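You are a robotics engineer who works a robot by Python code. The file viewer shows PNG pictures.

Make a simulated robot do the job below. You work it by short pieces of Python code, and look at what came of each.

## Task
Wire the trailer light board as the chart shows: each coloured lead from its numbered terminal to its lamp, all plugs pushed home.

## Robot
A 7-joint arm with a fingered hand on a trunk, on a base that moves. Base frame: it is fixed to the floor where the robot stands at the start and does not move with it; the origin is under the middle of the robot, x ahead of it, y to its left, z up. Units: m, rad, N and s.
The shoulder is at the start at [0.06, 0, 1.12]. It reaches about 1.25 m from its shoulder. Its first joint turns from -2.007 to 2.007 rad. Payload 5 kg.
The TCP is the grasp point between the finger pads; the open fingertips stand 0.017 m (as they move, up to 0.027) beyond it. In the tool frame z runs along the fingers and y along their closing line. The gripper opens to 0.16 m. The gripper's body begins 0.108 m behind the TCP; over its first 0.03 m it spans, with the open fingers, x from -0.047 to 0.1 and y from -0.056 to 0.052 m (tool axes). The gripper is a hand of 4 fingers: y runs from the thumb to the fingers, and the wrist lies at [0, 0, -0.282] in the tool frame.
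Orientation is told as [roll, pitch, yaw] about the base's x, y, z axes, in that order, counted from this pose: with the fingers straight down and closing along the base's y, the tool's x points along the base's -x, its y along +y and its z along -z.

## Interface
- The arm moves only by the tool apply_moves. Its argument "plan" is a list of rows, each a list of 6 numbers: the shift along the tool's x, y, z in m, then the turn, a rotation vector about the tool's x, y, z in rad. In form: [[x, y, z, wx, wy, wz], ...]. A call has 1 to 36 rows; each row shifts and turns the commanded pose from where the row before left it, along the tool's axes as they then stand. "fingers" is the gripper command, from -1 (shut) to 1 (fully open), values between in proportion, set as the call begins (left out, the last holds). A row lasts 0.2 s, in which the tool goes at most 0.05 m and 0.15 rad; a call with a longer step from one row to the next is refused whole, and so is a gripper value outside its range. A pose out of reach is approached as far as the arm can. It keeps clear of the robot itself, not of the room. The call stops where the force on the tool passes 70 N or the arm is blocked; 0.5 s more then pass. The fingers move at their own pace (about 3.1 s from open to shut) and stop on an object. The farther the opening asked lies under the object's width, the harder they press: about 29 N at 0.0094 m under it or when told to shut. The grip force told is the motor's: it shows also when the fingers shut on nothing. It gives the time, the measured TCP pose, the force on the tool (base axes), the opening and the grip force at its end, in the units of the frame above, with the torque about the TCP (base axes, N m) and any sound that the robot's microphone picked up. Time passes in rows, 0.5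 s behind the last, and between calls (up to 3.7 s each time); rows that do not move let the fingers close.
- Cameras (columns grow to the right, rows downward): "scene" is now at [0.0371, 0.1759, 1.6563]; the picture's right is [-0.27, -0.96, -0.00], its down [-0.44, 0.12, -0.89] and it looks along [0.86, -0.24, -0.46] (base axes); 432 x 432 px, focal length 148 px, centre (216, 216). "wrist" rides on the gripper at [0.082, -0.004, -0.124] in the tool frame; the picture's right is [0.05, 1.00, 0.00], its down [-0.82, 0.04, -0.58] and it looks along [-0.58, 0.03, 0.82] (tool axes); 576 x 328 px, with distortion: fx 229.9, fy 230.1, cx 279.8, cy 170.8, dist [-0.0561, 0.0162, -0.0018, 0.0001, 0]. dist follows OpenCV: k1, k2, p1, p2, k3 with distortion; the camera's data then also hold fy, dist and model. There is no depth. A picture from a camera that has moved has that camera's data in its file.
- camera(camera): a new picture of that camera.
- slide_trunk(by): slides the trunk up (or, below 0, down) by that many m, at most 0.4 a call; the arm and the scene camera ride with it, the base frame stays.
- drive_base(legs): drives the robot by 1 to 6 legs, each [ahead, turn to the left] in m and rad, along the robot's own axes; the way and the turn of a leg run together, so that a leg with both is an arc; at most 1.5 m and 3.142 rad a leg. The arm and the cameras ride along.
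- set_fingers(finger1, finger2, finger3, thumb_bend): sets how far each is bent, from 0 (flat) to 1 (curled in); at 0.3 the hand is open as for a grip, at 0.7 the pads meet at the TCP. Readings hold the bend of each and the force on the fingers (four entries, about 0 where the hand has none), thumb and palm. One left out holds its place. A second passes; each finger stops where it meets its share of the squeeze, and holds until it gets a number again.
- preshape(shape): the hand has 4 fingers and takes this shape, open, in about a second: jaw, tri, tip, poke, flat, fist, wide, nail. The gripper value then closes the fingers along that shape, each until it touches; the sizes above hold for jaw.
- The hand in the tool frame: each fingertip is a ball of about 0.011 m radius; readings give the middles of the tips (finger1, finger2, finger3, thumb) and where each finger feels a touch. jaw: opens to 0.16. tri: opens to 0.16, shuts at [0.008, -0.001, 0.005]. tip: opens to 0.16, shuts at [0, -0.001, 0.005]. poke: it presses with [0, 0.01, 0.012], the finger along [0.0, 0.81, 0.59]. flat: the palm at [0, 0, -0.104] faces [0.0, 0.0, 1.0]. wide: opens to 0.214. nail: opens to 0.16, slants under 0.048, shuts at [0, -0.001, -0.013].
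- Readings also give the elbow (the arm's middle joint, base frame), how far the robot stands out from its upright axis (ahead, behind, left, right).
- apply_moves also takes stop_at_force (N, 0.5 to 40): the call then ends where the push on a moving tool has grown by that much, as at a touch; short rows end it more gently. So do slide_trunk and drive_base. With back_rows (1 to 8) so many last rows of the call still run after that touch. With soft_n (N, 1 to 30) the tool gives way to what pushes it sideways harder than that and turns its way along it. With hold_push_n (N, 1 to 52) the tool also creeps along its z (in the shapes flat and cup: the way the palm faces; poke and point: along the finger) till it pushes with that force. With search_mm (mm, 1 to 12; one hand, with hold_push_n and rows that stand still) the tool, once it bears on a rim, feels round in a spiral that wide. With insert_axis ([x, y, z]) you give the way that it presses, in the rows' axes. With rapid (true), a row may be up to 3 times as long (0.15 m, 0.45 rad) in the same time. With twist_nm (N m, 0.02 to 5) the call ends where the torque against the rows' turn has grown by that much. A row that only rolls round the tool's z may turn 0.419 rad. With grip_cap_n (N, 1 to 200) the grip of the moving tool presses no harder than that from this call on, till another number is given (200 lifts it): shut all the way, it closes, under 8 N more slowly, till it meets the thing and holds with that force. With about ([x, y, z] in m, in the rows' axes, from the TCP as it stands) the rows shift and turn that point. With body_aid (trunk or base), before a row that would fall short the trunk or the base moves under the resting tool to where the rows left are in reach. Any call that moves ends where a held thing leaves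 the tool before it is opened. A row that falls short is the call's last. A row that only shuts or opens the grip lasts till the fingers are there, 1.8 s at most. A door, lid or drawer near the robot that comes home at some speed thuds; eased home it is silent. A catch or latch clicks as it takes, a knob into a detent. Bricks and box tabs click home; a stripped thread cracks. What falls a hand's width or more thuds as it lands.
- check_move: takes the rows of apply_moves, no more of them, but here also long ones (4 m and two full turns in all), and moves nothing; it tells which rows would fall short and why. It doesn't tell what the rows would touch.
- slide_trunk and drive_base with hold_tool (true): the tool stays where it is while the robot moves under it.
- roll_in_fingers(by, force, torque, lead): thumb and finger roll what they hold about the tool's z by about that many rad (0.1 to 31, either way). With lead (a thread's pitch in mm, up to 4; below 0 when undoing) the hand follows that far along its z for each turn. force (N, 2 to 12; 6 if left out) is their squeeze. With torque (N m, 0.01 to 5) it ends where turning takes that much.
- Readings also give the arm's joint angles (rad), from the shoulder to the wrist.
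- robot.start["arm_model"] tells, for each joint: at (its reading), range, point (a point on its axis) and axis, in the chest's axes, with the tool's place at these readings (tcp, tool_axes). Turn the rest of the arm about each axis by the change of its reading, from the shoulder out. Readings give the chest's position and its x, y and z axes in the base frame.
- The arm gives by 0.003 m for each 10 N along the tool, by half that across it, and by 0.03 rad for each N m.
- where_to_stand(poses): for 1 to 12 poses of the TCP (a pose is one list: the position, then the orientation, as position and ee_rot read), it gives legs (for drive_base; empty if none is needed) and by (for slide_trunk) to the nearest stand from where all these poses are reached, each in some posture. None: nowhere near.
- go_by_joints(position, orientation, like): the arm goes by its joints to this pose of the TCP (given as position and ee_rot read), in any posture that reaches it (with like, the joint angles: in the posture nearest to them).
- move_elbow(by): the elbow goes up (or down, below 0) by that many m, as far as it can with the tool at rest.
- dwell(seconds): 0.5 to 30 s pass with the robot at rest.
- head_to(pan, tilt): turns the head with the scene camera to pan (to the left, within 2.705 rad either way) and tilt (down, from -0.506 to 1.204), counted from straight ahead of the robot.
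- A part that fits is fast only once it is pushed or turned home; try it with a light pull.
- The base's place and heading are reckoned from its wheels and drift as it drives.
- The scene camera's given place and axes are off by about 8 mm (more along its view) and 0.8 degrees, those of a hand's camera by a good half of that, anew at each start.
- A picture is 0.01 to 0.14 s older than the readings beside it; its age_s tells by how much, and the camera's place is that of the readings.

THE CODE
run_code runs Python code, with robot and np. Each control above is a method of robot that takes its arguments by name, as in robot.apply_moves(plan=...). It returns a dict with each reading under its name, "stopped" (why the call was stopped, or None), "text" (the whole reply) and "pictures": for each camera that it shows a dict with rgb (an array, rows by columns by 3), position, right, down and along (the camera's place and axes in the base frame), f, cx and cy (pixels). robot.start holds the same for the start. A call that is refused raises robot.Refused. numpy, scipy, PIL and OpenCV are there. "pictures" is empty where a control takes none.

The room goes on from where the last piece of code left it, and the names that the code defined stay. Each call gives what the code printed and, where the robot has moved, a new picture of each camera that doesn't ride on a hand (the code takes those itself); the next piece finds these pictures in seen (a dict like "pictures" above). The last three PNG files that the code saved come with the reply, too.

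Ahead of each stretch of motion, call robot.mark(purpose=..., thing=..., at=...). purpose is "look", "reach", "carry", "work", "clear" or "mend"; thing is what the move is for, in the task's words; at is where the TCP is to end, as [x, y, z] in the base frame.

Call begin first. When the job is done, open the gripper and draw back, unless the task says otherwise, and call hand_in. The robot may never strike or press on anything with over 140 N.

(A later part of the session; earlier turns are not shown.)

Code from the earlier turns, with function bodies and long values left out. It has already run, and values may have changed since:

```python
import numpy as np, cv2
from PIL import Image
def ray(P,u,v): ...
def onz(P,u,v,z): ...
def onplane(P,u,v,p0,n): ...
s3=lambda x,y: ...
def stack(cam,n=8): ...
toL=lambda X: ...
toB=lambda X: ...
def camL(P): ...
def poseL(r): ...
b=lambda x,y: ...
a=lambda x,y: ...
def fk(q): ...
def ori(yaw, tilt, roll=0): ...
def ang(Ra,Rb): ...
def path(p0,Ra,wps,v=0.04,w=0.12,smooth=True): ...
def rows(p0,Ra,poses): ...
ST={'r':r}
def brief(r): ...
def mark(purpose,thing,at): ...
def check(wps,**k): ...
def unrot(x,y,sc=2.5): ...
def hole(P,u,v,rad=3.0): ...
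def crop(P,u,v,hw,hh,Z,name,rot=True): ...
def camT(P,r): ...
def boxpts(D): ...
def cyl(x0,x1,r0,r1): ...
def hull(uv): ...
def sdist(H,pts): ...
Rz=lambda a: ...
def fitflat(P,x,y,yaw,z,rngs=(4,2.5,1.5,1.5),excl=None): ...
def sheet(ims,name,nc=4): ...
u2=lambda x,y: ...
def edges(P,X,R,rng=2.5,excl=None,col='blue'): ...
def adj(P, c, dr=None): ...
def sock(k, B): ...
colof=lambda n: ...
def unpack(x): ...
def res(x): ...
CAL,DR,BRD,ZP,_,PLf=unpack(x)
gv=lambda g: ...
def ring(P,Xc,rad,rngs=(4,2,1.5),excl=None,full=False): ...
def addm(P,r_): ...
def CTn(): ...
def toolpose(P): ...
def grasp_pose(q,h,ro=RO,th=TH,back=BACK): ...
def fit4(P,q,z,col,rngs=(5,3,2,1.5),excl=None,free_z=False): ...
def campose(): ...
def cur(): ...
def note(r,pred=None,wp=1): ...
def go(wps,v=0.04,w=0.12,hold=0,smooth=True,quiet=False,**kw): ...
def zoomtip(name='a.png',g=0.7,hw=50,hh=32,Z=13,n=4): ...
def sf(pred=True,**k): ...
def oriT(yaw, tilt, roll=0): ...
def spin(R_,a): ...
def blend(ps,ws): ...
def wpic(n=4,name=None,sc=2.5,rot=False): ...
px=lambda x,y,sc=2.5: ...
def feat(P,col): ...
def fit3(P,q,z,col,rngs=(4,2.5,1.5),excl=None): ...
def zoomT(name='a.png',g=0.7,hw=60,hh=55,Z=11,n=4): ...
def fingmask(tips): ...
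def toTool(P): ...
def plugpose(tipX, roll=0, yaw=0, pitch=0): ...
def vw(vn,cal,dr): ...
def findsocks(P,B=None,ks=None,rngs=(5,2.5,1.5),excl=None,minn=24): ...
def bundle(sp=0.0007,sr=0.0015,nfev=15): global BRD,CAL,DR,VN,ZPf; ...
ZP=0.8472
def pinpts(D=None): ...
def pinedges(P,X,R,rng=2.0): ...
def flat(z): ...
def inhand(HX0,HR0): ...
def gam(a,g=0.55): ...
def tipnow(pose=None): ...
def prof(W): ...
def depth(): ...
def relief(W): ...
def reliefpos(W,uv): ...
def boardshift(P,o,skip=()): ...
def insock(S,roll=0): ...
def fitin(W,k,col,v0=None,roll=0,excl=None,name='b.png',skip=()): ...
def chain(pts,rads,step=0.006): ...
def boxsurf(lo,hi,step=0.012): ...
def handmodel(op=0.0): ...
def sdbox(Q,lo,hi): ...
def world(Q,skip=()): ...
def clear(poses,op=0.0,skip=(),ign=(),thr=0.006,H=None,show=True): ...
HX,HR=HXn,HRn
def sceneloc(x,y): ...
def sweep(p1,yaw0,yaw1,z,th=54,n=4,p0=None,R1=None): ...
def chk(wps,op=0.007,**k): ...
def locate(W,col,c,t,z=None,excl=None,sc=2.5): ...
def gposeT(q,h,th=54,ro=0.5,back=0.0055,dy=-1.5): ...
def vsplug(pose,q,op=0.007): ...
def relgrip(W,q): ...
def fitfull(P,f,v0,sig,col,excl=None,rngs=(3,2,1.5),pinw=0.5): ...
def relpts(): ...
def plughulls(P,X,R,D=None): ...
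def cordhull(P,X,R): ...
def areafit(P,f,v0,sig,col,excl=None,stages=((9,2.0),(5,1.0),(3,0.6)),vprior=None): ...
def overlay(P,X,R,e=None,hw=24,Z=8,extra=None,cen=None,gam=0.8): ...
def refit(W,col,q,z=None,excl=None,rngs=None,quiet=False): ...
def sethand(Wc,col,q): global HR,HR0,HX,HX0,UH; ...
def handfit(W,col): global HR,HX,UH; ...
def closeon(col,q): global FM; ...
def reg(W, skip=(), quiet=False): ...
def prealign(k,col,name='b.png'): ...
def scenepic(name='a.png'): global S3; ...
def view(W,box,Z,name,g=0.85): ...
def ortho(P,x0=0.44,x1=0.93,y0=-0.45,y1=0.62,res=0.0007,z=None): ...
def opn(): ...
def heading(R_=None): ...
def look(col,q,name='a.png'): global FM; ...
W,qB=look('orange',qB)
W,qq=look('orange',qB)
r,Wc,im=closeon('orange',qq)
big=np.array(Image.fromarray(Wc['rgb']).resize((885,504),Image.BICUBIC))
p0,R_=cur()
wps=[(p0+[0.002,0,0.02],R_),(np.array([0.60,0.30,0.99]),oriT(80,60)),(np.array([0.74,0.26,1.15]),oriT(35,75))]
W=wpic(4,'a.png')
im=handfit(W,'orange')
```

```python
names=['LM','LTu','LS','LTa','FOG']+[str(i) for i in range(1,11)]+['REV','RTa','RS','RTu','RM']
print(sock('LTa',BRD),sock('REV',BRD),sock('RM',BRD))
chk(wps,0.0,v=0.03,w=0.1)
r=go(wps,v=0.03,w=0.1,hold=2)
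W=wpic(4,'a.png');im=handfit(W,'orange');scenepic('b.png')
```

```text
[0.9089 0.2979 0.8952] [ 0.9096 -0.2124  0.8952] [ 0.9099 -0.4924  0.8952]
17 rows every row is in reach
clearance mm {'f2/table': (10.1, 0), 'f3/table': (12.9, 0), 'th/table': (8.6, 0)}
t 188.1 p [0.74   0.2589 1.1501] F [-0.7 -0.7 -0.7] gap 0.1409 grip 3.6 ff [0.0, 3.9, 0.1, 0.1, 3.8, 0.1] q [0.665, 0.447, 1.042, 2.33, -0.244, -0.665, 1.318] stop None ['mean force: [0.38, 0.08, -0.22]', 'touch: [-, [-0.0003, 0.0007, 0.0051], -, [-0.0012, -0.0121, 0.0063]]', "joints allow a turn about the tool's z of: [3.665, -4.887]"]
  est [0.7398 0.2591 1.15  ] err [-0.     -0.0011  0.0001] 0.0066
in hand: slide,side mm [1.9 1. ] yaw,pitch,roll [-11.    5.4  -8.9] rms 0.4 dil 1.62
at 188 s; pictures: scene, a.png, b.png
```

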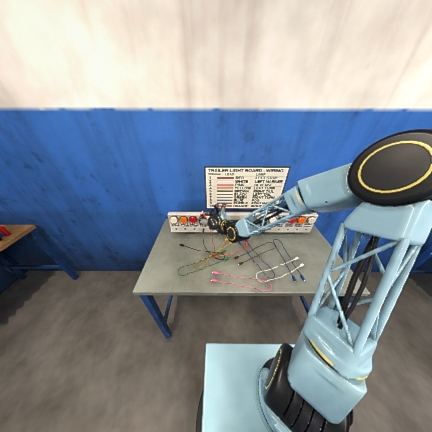

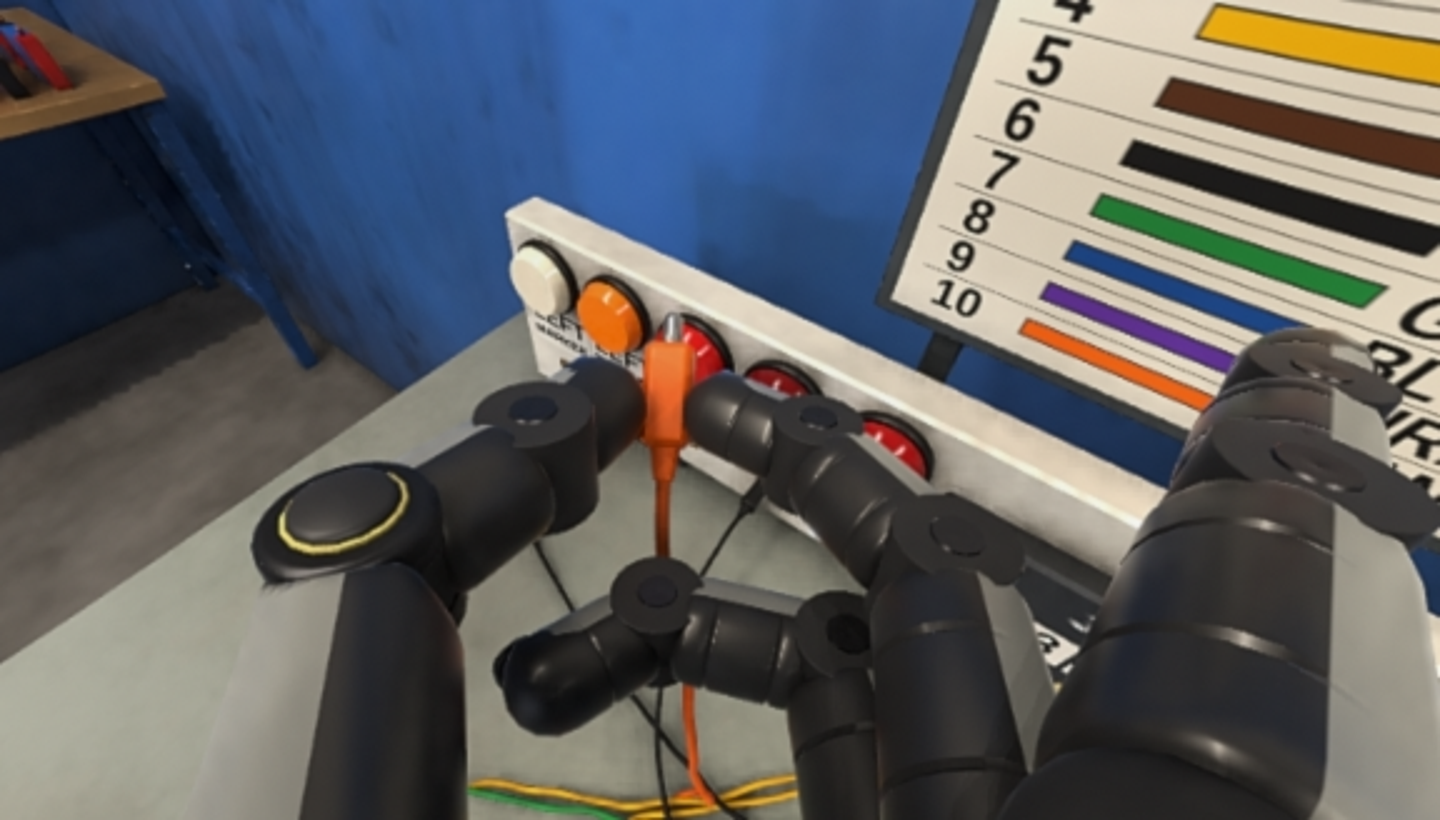

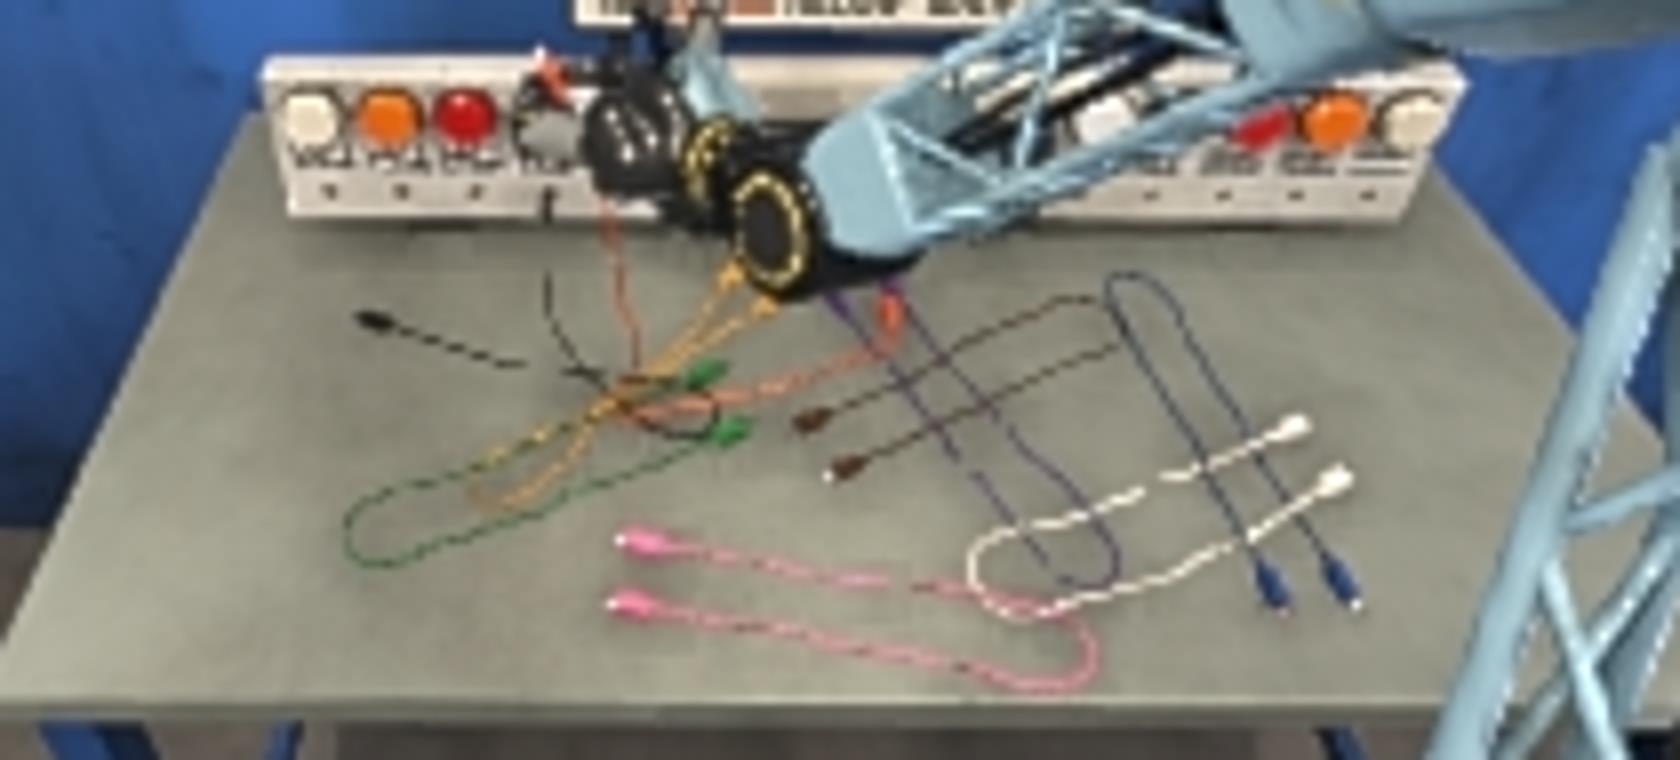

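```python
W=zoomT('a.png',n=8);print(ST['r']['fingertips']);view(W,(150,220,380,328),6,'b.png')
```

```text
[[0.03, 0.1279, -0.0176], [0.0004, 0.0088, 0.0048], [-0.0307, -0.0257, -0.0525], [0.0001, -0.023, 0.0058]]
at 188 s; pictures: a.png, b.png
```

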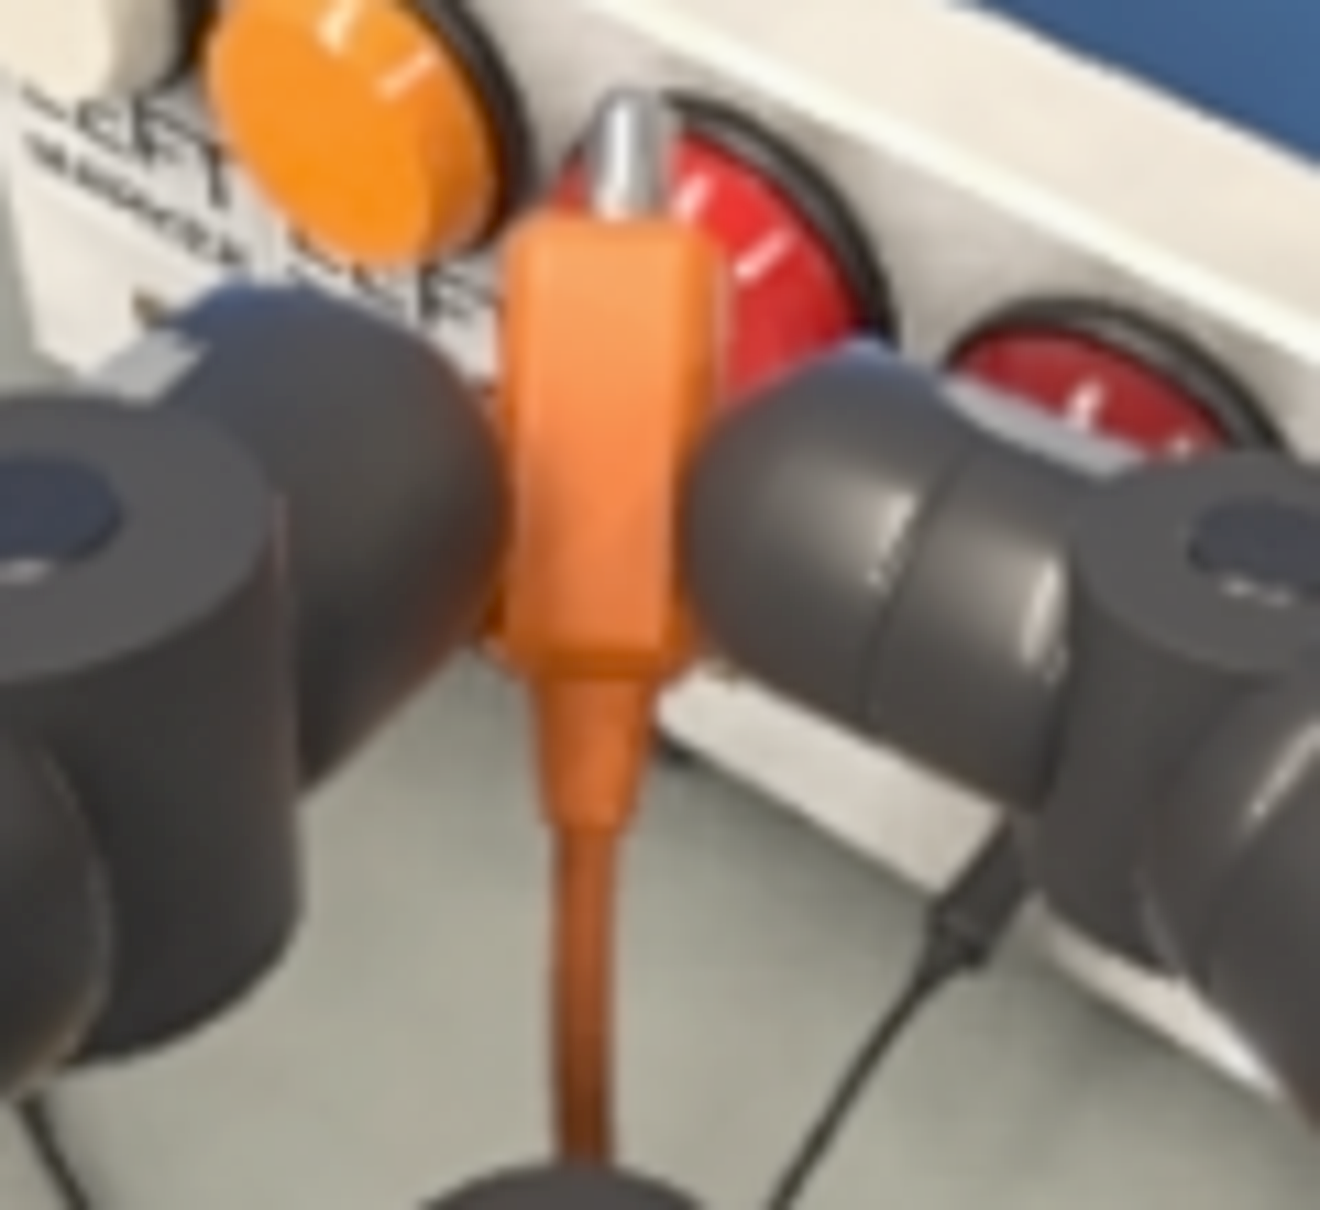

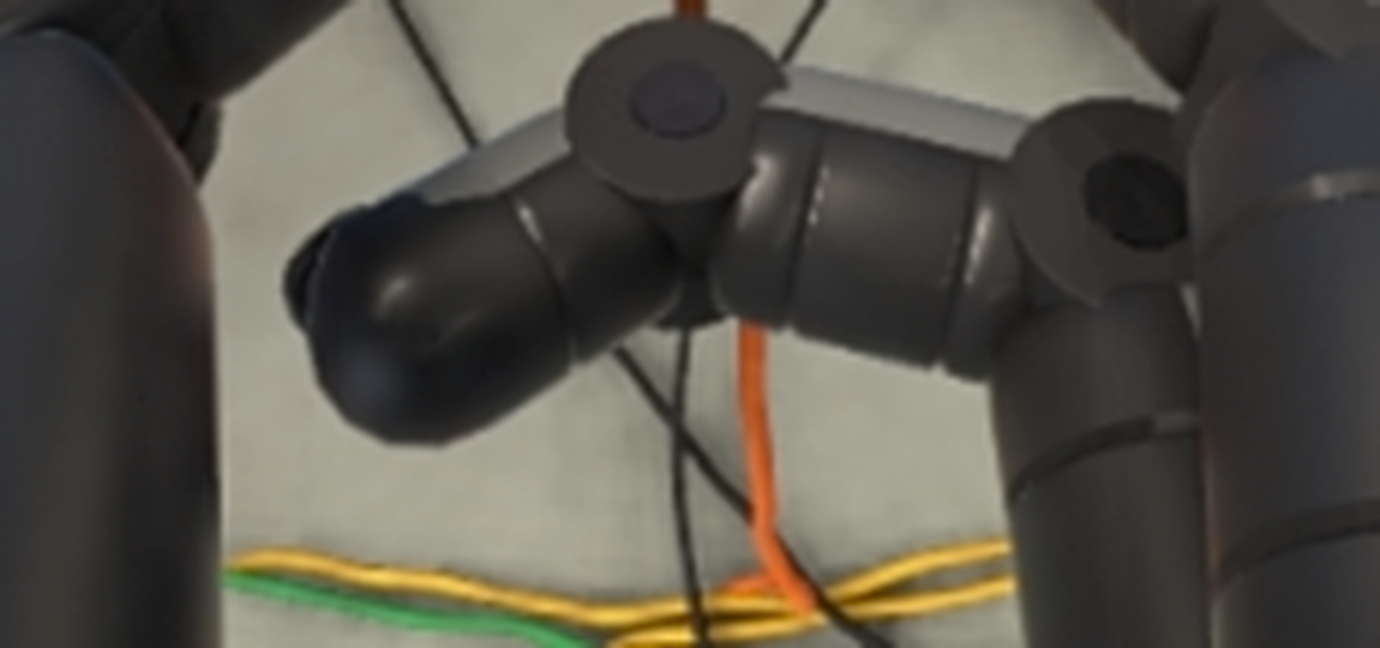

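```python
mark('carry','orange lead',(0.78,0.26,1.36))
wps=[(np.array([0.78,0.26,1.36]),oriT(20,95))]
chk(wps,0.0,v=0.02,w=0.1)
r=go(wps,v=0.02,w=0.1,hold=3)
W=wpic(4,'a.png');im=handfit(W,'orange');scenepic('b.png')
```

```text
13 rows every row is in reach
clearance mm {}
t 191.7 p [0.7769 0.2595 1.3611] F [ 0.1 -0.2 -0.9] gap 0.1409 grip 3.8 ff [0.1, 4.0, 0.0, 0.0, 3.9, 0.0] q [0.627, 0.197, 1.079, 2.203, 0.101, -0.84, 1.326] stop None ['mean force: [0.15, 0.23, -0.45]', 'touch: [-, [-0.0001, 0.0012, 0.0055], -, [-0.0015, -0.012, 0.0063]]', "joints allow a turn about the tool's z of: [3.84, -4.538]"]
  est [0.7786 0.2599 1.3606] err [-0.0031 -0.0005  0.0011] 0.0087
in hand: slide,side mm [0.5 1.6] yaw,pitch,roll [-3.1  3.5 -3.3] rms 0.16 dil 0.48
at 193 s; pictures: scene, a.png, b.png
```

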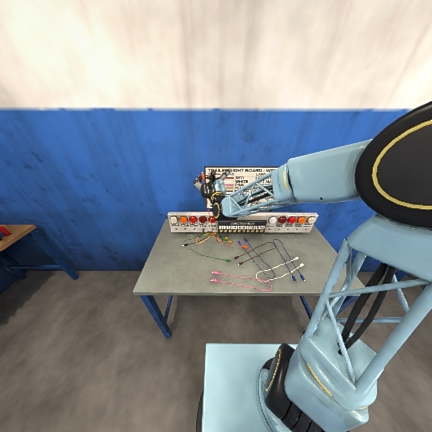

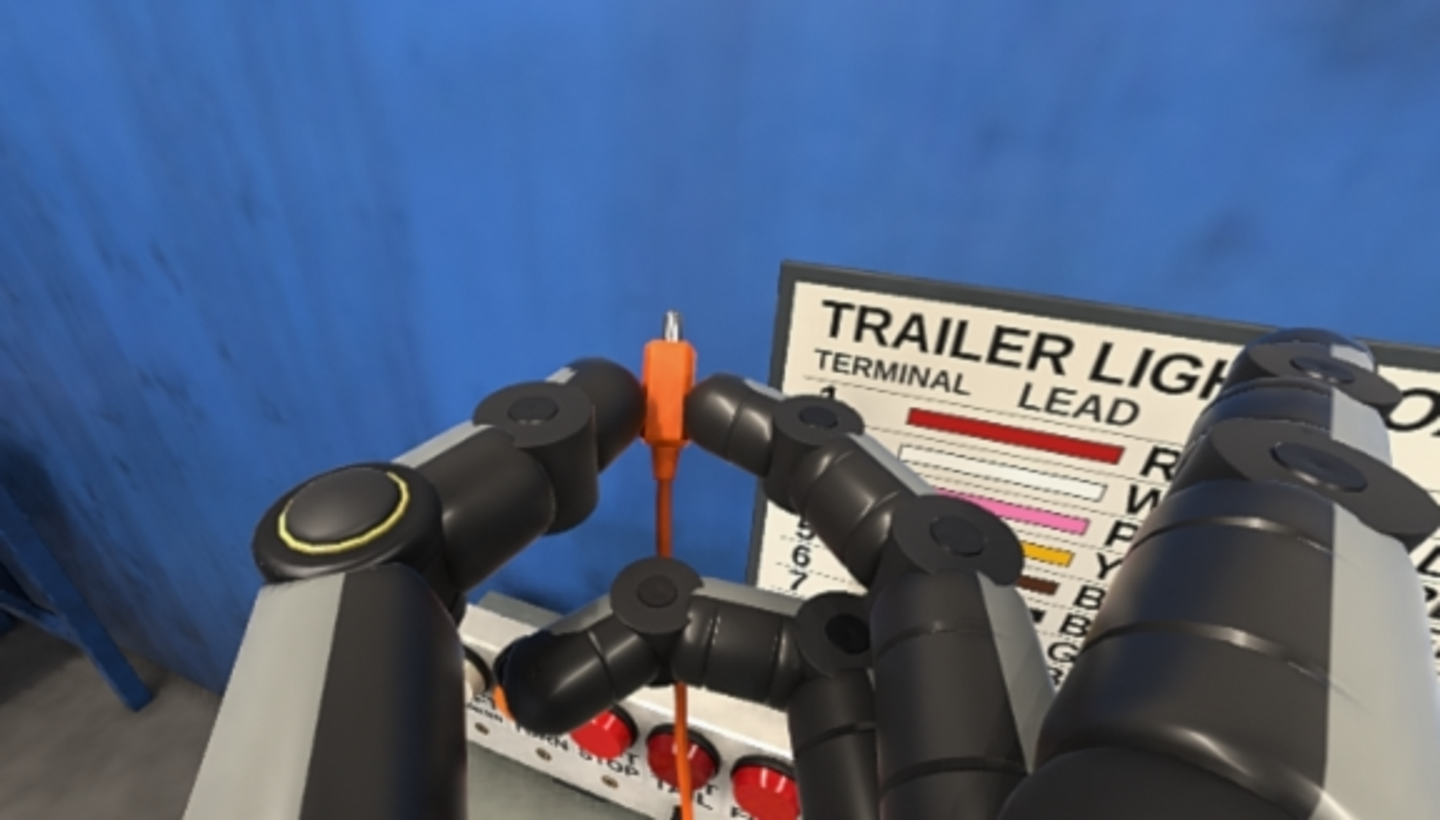

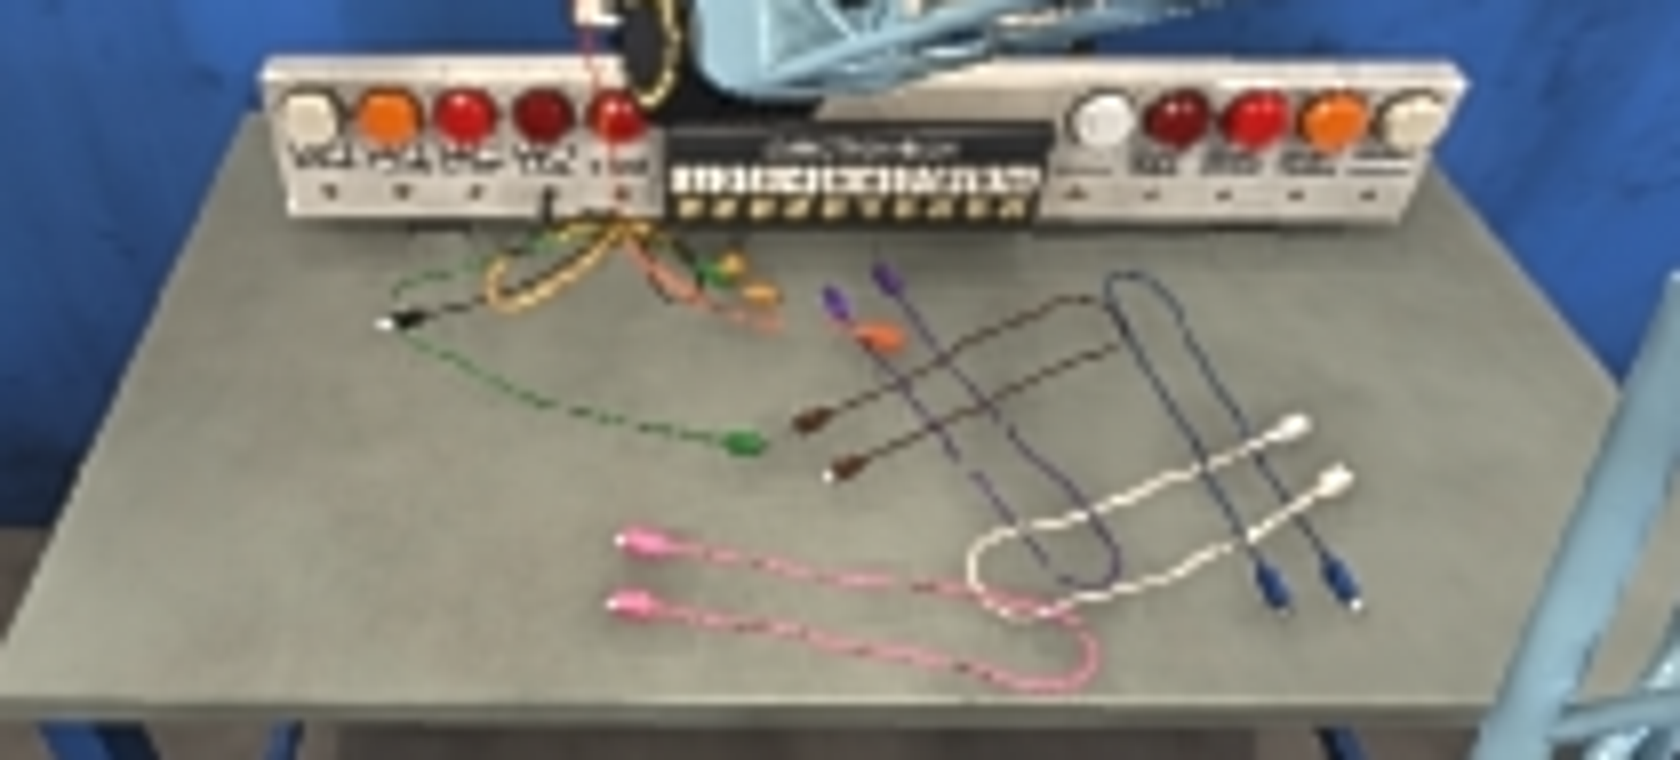

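```python
S3=camL(stack('scene',16));view(S3,(175,220,255,266),20,'a.png',g=0.9)
print(ST['r']['text'])
```

```text
t: 191.7
position: [0.9532, -0.1759, 1.3611]
ee_rot: [-3.093, 1.476, 1.47]
force: [0.2, 0.0, -0.9]
mean force: [0.15, 0.23, -0.45]
moment: [0.02, -0.03, 0.0]
finger_gap: 0.1409
grasp_force: 3.8
shape: fingers
bend: [0.0, 0.71, 1.0, 0.66]
finger forces: [0.1, 4.0, 0.0, 0.0, 3.9, 0.0]
fingertips: [[0.03, 0.1279, -0.0176], [0.0004, 0.0088, 0.0048], [-0.0307, -0.0257, -0.0525], [0.0001, -0.023, 0.0058]]
touch: [-, [-0.0001, 0.0012, 0.0055], -, [-0.0015, -0.012, 0.0063]]
joint angles: [0.627, 0.197, 1.079, 2.203, 0.101, -0.84, 1.326]
elbow: [0.941, -0.828, 1.6052]
joints allow a turn about the tool's z of: [3.84, -4.538]
trunk travel left (down, up): [-0.473, 0.517]
robot x, y, heading: [0.821, -0.9641, 1.068]
stands out: [0.798, 0.31, 0.35, 0.35]
chest position: [0.8178, -0.9655, 1.1192]
chest axes: [[0.48, 0.8773, -0.0001], [-0.8773, 0.48, -0.0001], [-0.0001, 0.0001, 1.0]]
head pan, tilt: [0.0, 0.621]
at 193 s; pictures: a.png
```

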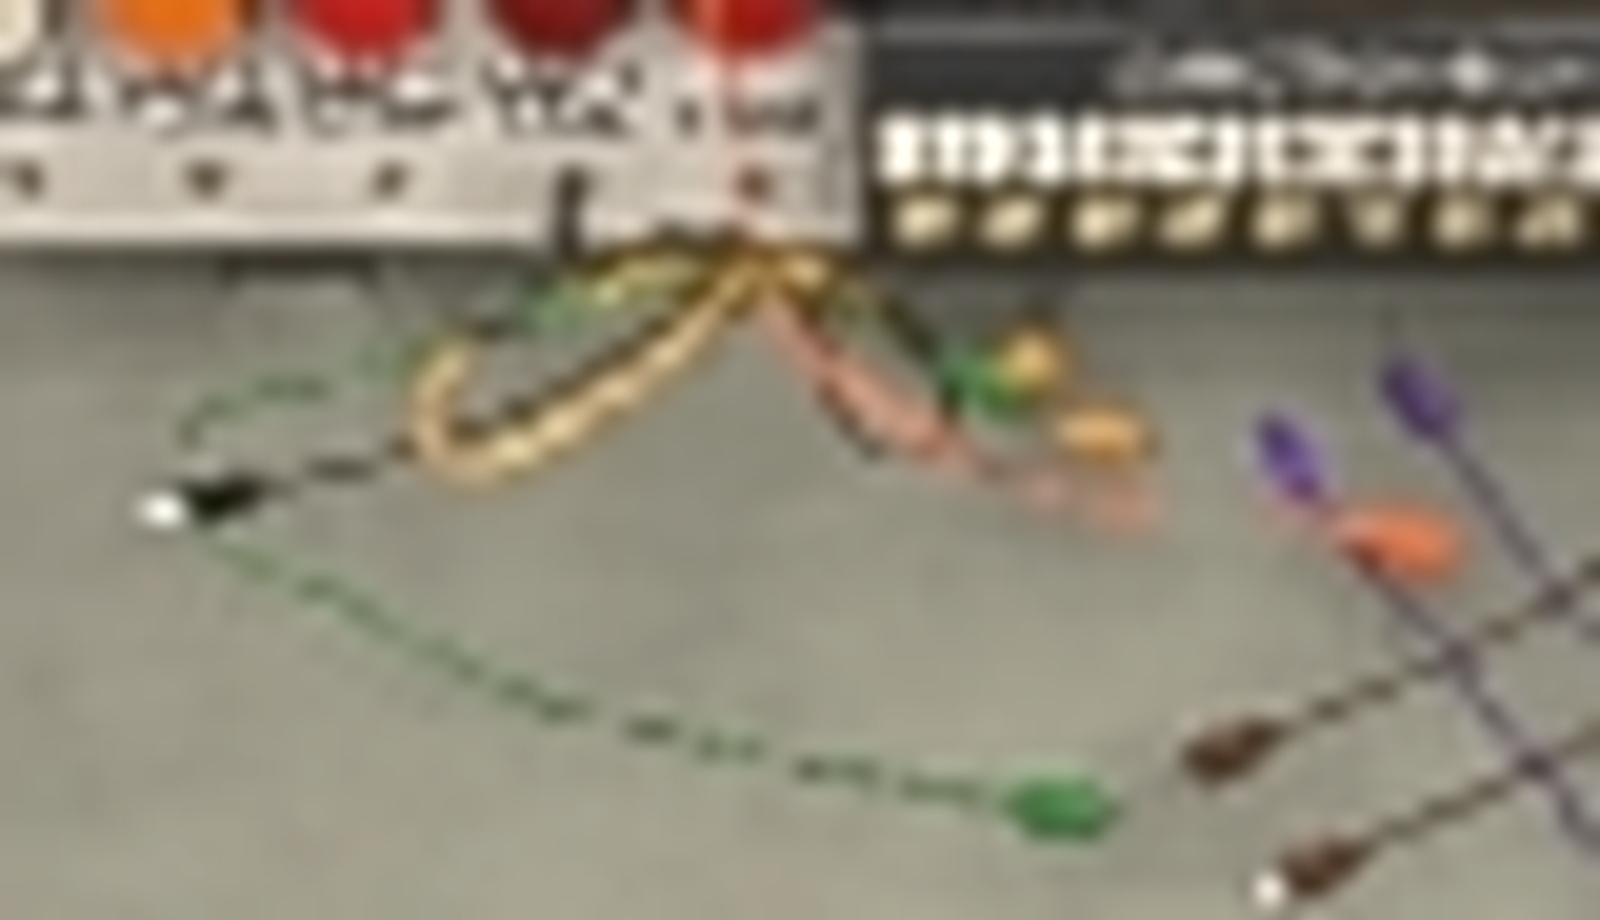

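```python
print(onplane(S3,212.5-.5,233.5-.5,np.array([0.76,0,0]),np.array([1,0,0])))
mark('carry','orange lead',(0.77,0.22,1.50))
wps=[(np.array([0.77,0.22,1.50]),oriT(12,100))]
chk(wps,0.0,v=0.015,w=0.1)
r=go(wps,v=0.015,w=0.1,hold=3)
W=wpic(4);im=handfit(W,'orange');scenepic('b.png');view(S3,(175,210,255,266),18,'a.png',g=0.9)
```

```text
[0.76   0.2265 1.0038]
12 rows every row is in reach
clearance mm {}
t 196.2 p [0.7696 0.2196 1.4995] F [ 0.8 -0.7  0.5] gap 0.1405 grip 4.2 ff [0.0, 4.0, 0.0, 0.0, 4.0, 0.0] q [0.696, -0.099, 1.004, 2.086, 0.168, -0.63, 1.501] stop None ['mean force: [0.01, -0.01, -0.42]', 'touch: [-, [-0.0009, 0.0014, 0.0056], -, [-0.0013, -0.012, 0.0063]]', "joints allow a turn about the tool's z of: [1.571, -0.873]"]
  est [0.7703 0.2199 1.4997] err [-0.0004 -0.0004 -0.0005] 0.0097
in hand: slide,side mm [0.6 1.6] yaw,pitch,roll [-2.8  4.5 -4.3] rms 0.17 dil 0.38
at 196 s; pictures: scene, b.png, a.png
```

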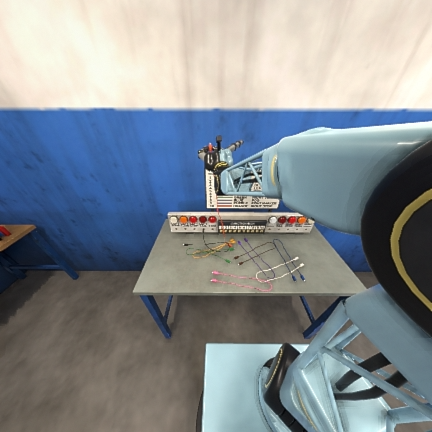

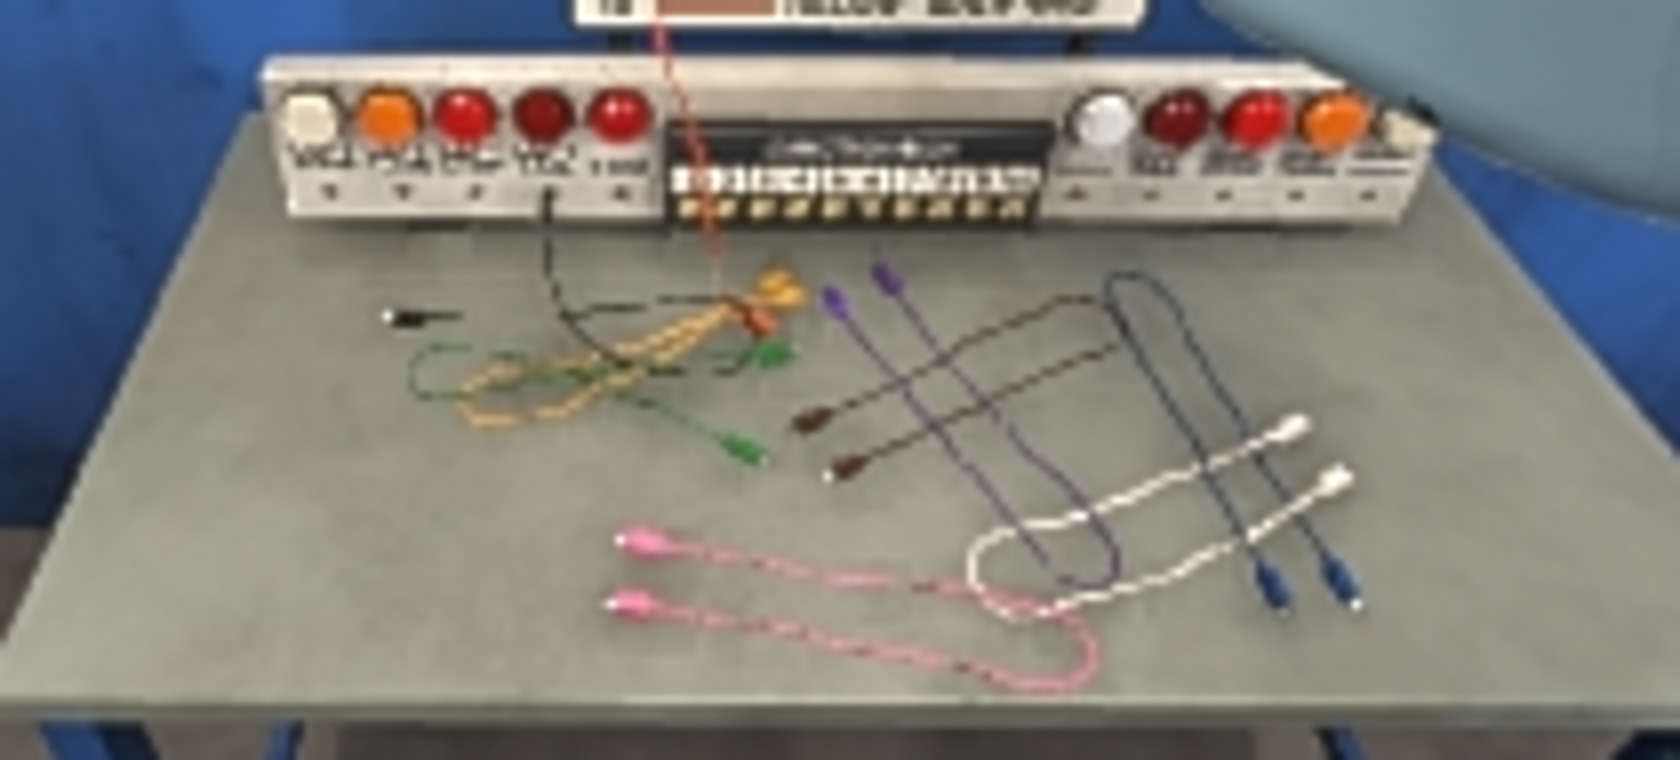

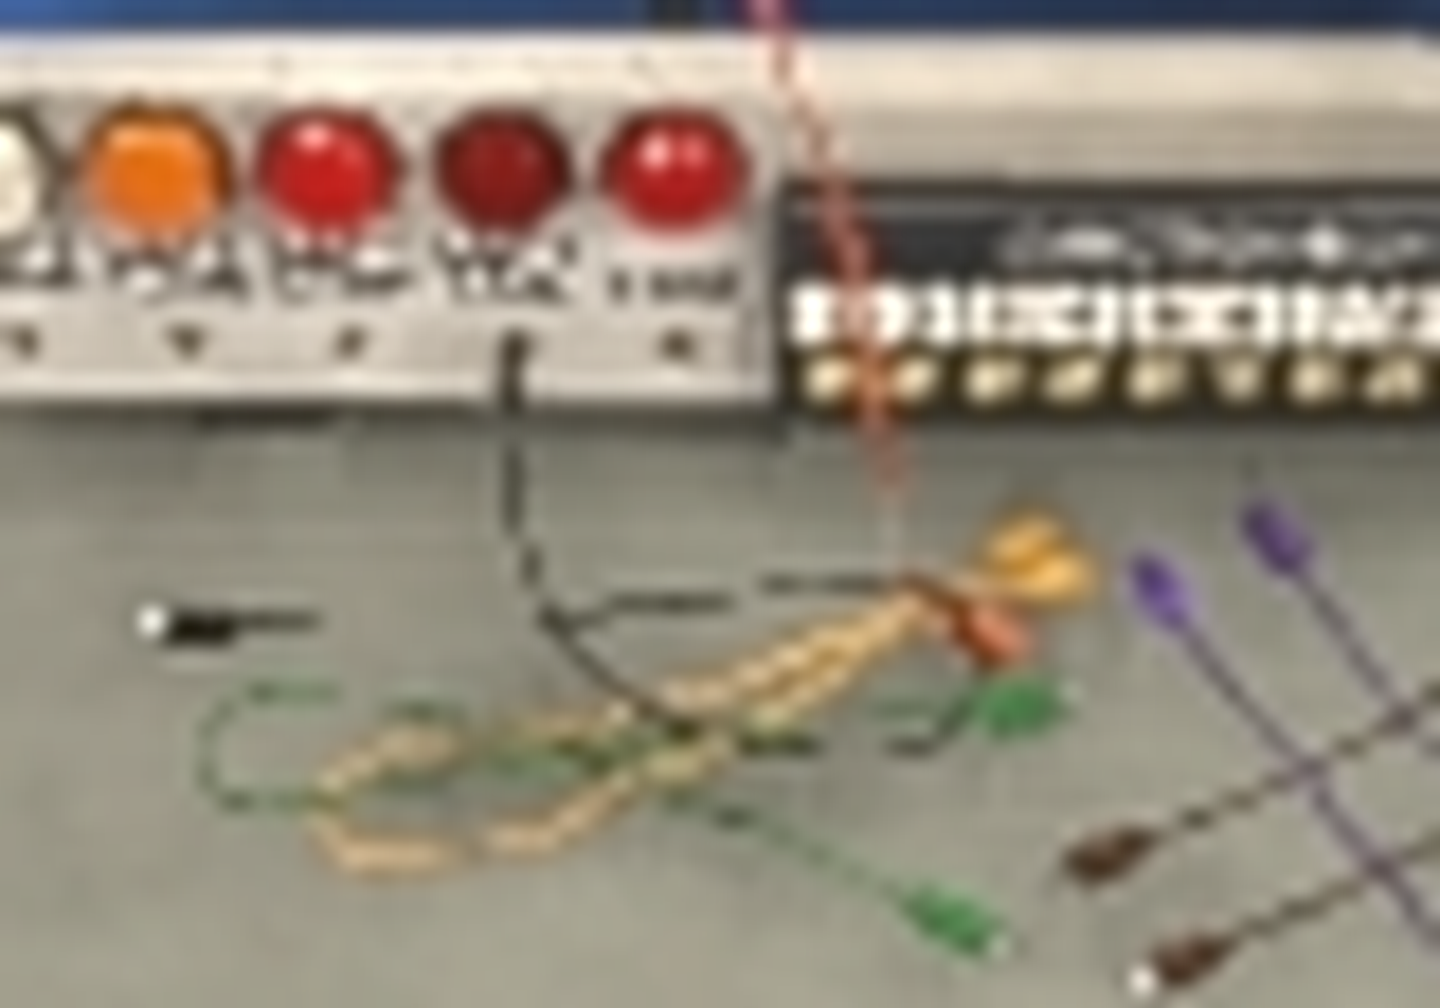

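```python
print(onz(S3,175+1000/18-.5,210+645/18-.5,ZP))
mark('carry','orange lead',(0.78,0.15,1.64))
wps=[(np.array([0.78,0.15,1.64]),oriT(5,102))]
chk(wps,0.0,v=0.015,w=0.1)
r=go(wps,v=0.015,w=0.1,hold=3)
W=wpic(4);im=handfit(W,'orange');scenepic('b.png');view(S3,(175,200,275,266),15,'a.png',g=0.9)
```

```text
[0.8013 0.0999 0.8472]
13 rows every row is in reach
clearance mm {}
t 199.5 p [0.7792 0.1505 1.6405] F [ 0.  -0.2 -0.5] gap 0.1405 grip 4.0 ff [0.0, 3.8, 0.0, 0.0, 3.9, 0.1] q [0.705, -0.201, 0.848, 1.866, 0.204, -0.37, 1.517] stop None ['mean force: [0.09, -0.09, -0.02]', 'touch: [-, [-0.0002, 0.0005, 0.0056], -, [-0.0012, -0.0124, 0.0074]]', "joints allow a turn about the tool's z of: [1.745, 0.0]"]
  est [0.7795 0.1508 1.64  ] err [-0.0008  0.0005  0.0005] 0.0029
in hand: slide,side mm [0.8 1.7] yaw,pitch,roll [-3.2  4.1 -4.8] rms 0.19 dil 0.41
at 202 s; pictures: scene, b.png, a.png
```

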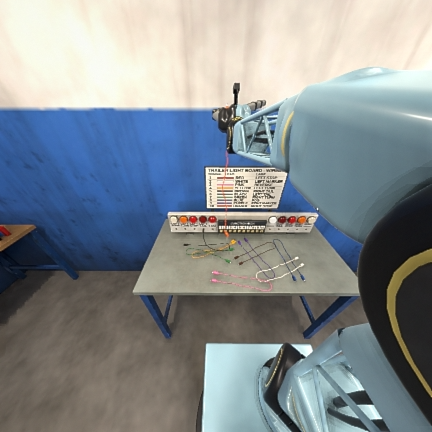

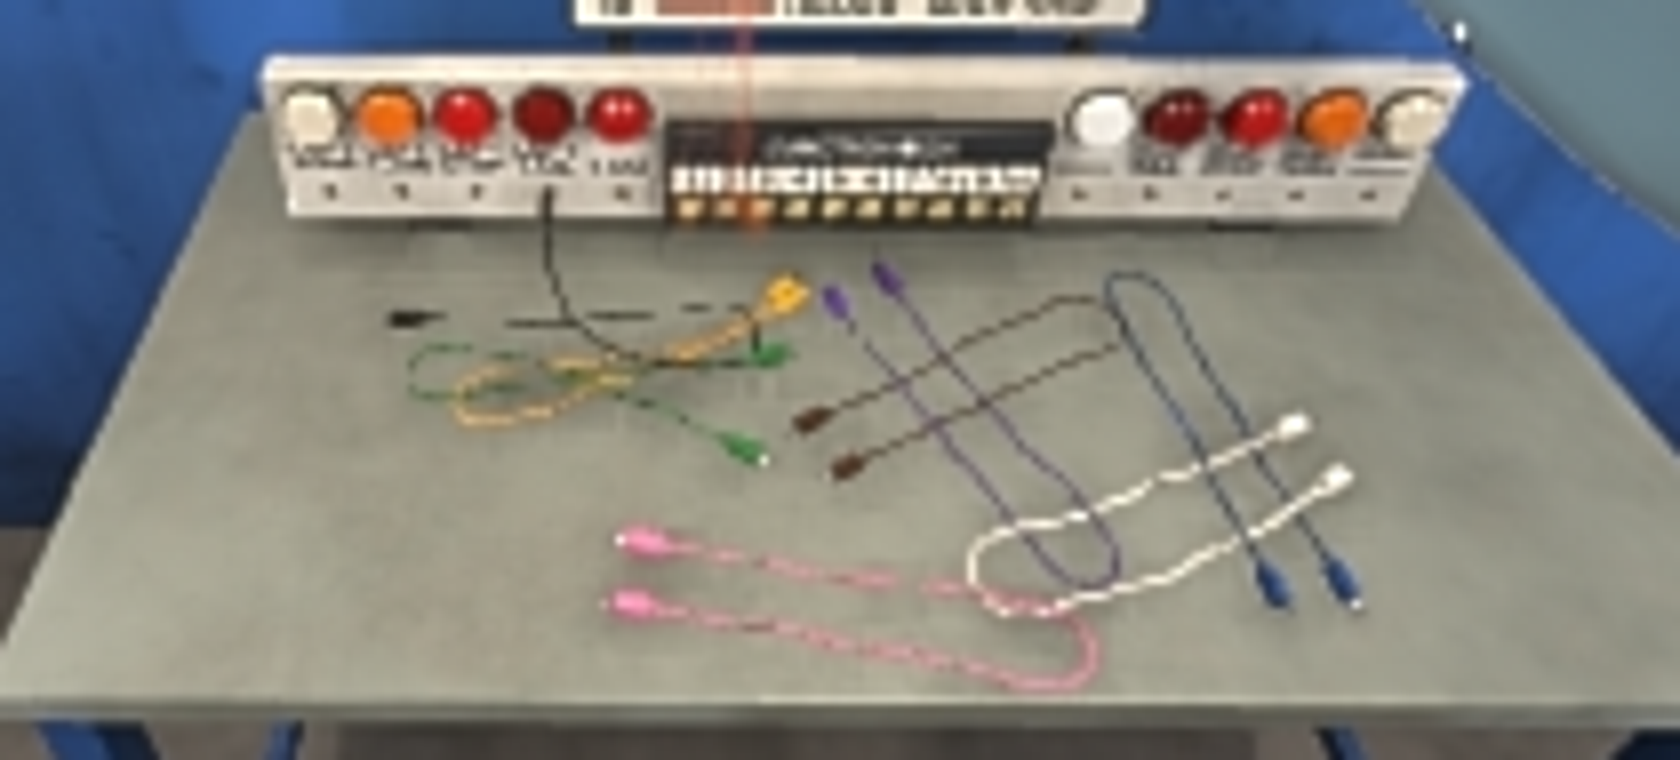

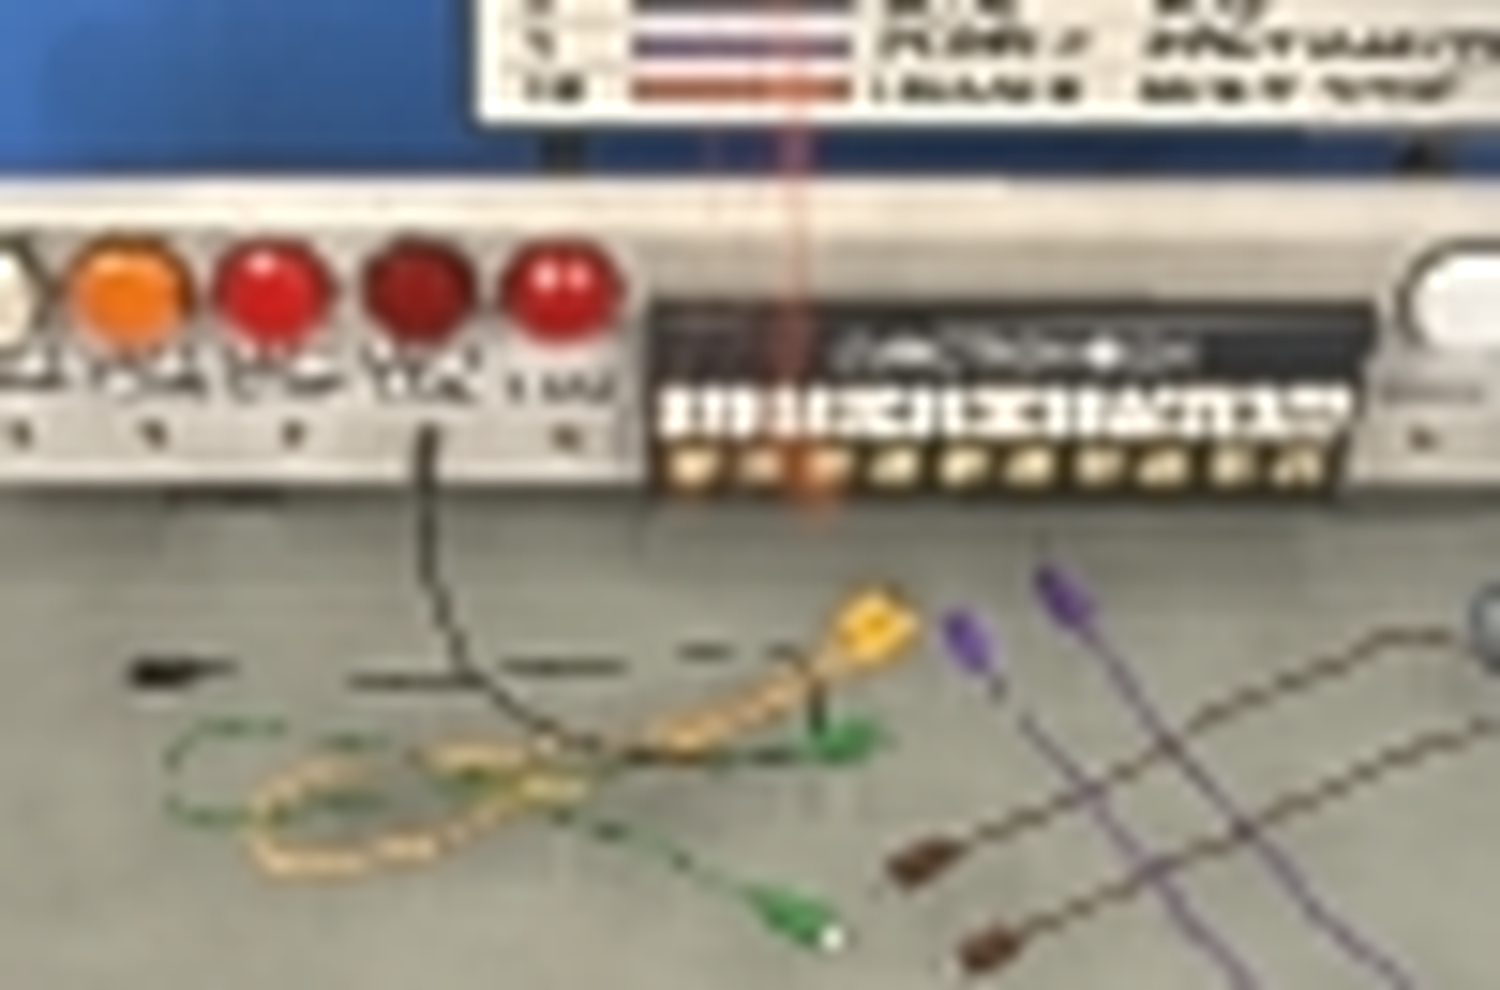

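```python
S3=camL(stack('scene',8));view(S3,(180,90,290,250),6,'a.png',g=0.9)
o_,d_=ray(S3,229.2,233.8);print([(o_+d_*(xx-o_[0])/d_[0]).round(3) for xx in(0.72,0.76,0.8)])
print(HX*1000,cur()[0]+cur()[1]@HX,cur()[1]@HR[:,0])
```

```text
[array([0.72 , 0.122, 1.032]), array([0.76 , 0.117, 0.996]), array([0.8  , 0.112, 0.959])]
[-0.0387 -5.6445 16.0482] [0.7946 0.1577 1.6433] [0.6079 0.0511 0.7925]
at 207 s; pictures: a.png
```

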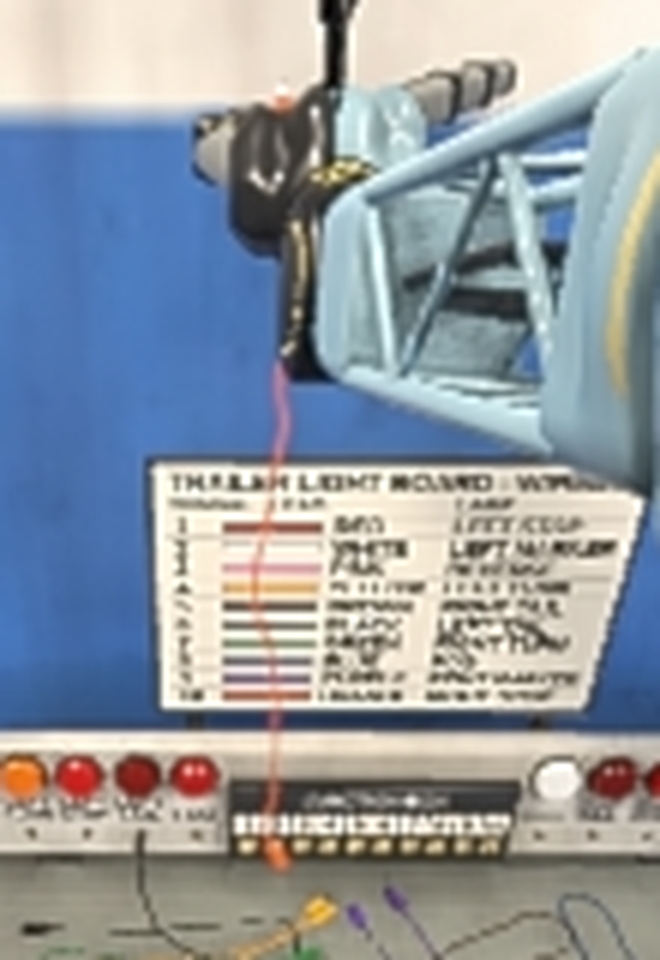

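```python
pre=plugpose(sock('10',BRD)-[0.022,0,0])
mark('carry','orange lead to terminal 10',pre[0])
w1=[(np.array([0.80,-0.20,1.61]),oriT(0,100)),(np.array([0.83,-0.51,1.57]),oriT(-5,98))]
w2=[(np.array([0.82,-0.52,1.51]),oriT(-5,96)),(np.array([0.71,-0.57,1.41]),oriT(-5,90)),(np.array([0.70,-0.51,1.33]),oriT(0,85)),(np.array([0.78,-0.38,1.18]),oriT(10,76)),(np.array([0.80,-0.24,1.03]),oriT(10,62)),(pre[0]+[-0.03,-0.01,0.03],pre[1]),pre]
chk(w1,0.0,v=0.045,w=0.1)
ps=path(*w1[-1],w2,v=0.03,w=0.1);clear(ps,0.0,thr=0.025);print(len(ps))
p0,Ra=cur();print(robot.check_move(plan=rows(p0,Ra,w1+w2))['text'].split('\nfingertips')[0])
```

```text
17 rows every row is in reach
clearance mm {}
clearance mm {}
33
every row is in reach
at 208 s; pictures: scene
```

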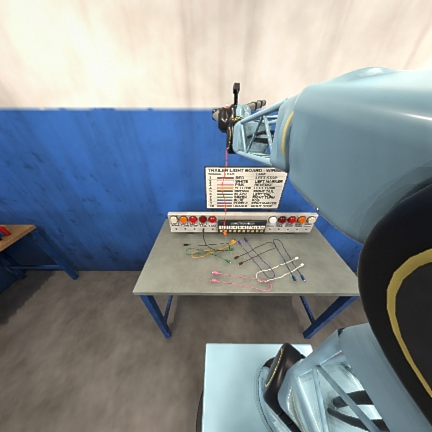

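```python
r=go(w1,v=0.045,w=0.1,hold=2)
scenepic('a.png')
r=go(w2[:3],v=0.025,w=0.1)
scenepic('b.png')
```

```text
t 211.9 p [ 0.8294 -0.511   1.5696] F [-0.2 -0.8 -0.5] gap 0.1406 grip 4.0 ff [0.1, 3.9, 0.0, 0.0, 3.8, 0.0] q [0.778, 0.361, -0.026, 1.389, -1.171, -0.785, 2.74] stop None ['mean force: [0.41, 0.12, -0.51]', 'touch: [-, [-0.0013, 0.0009, 0.0067], -, [-0.001, -0.0128, 0.0073]]', "joints allow a turn about the tool's z of: [0.175, -5.934]"]
  est [ 0.83   -0.5106  1.5694] err [-0.0006 -0.001  -0.0004] 0.0047
t 216.7 p [ 0.7014 -0.5087  1.3292] F [-0.1  0.2 -1.4] gap 0.1406 grip 3.5 ff [0.0, 3.7, 0.0, 0.0, 3.7, 0.0] q [0.895, 0.339, -0.103, 1.824, -1.278, -1.07, 2.512] stop None ['touch: [-, [-0.0017, 0.0001, 0.0059], -, [-0.0011, -0.0117, 0.0072]]', "joints allow a turn about the tool's z of: [0.524, -5.585]"]
  est [ 0.7009 -0.5092  1.3292] err [ 0.0014  0.0013 -0.0008] 0.001
at 218 s; pictures: scene, a.png, b.png
```

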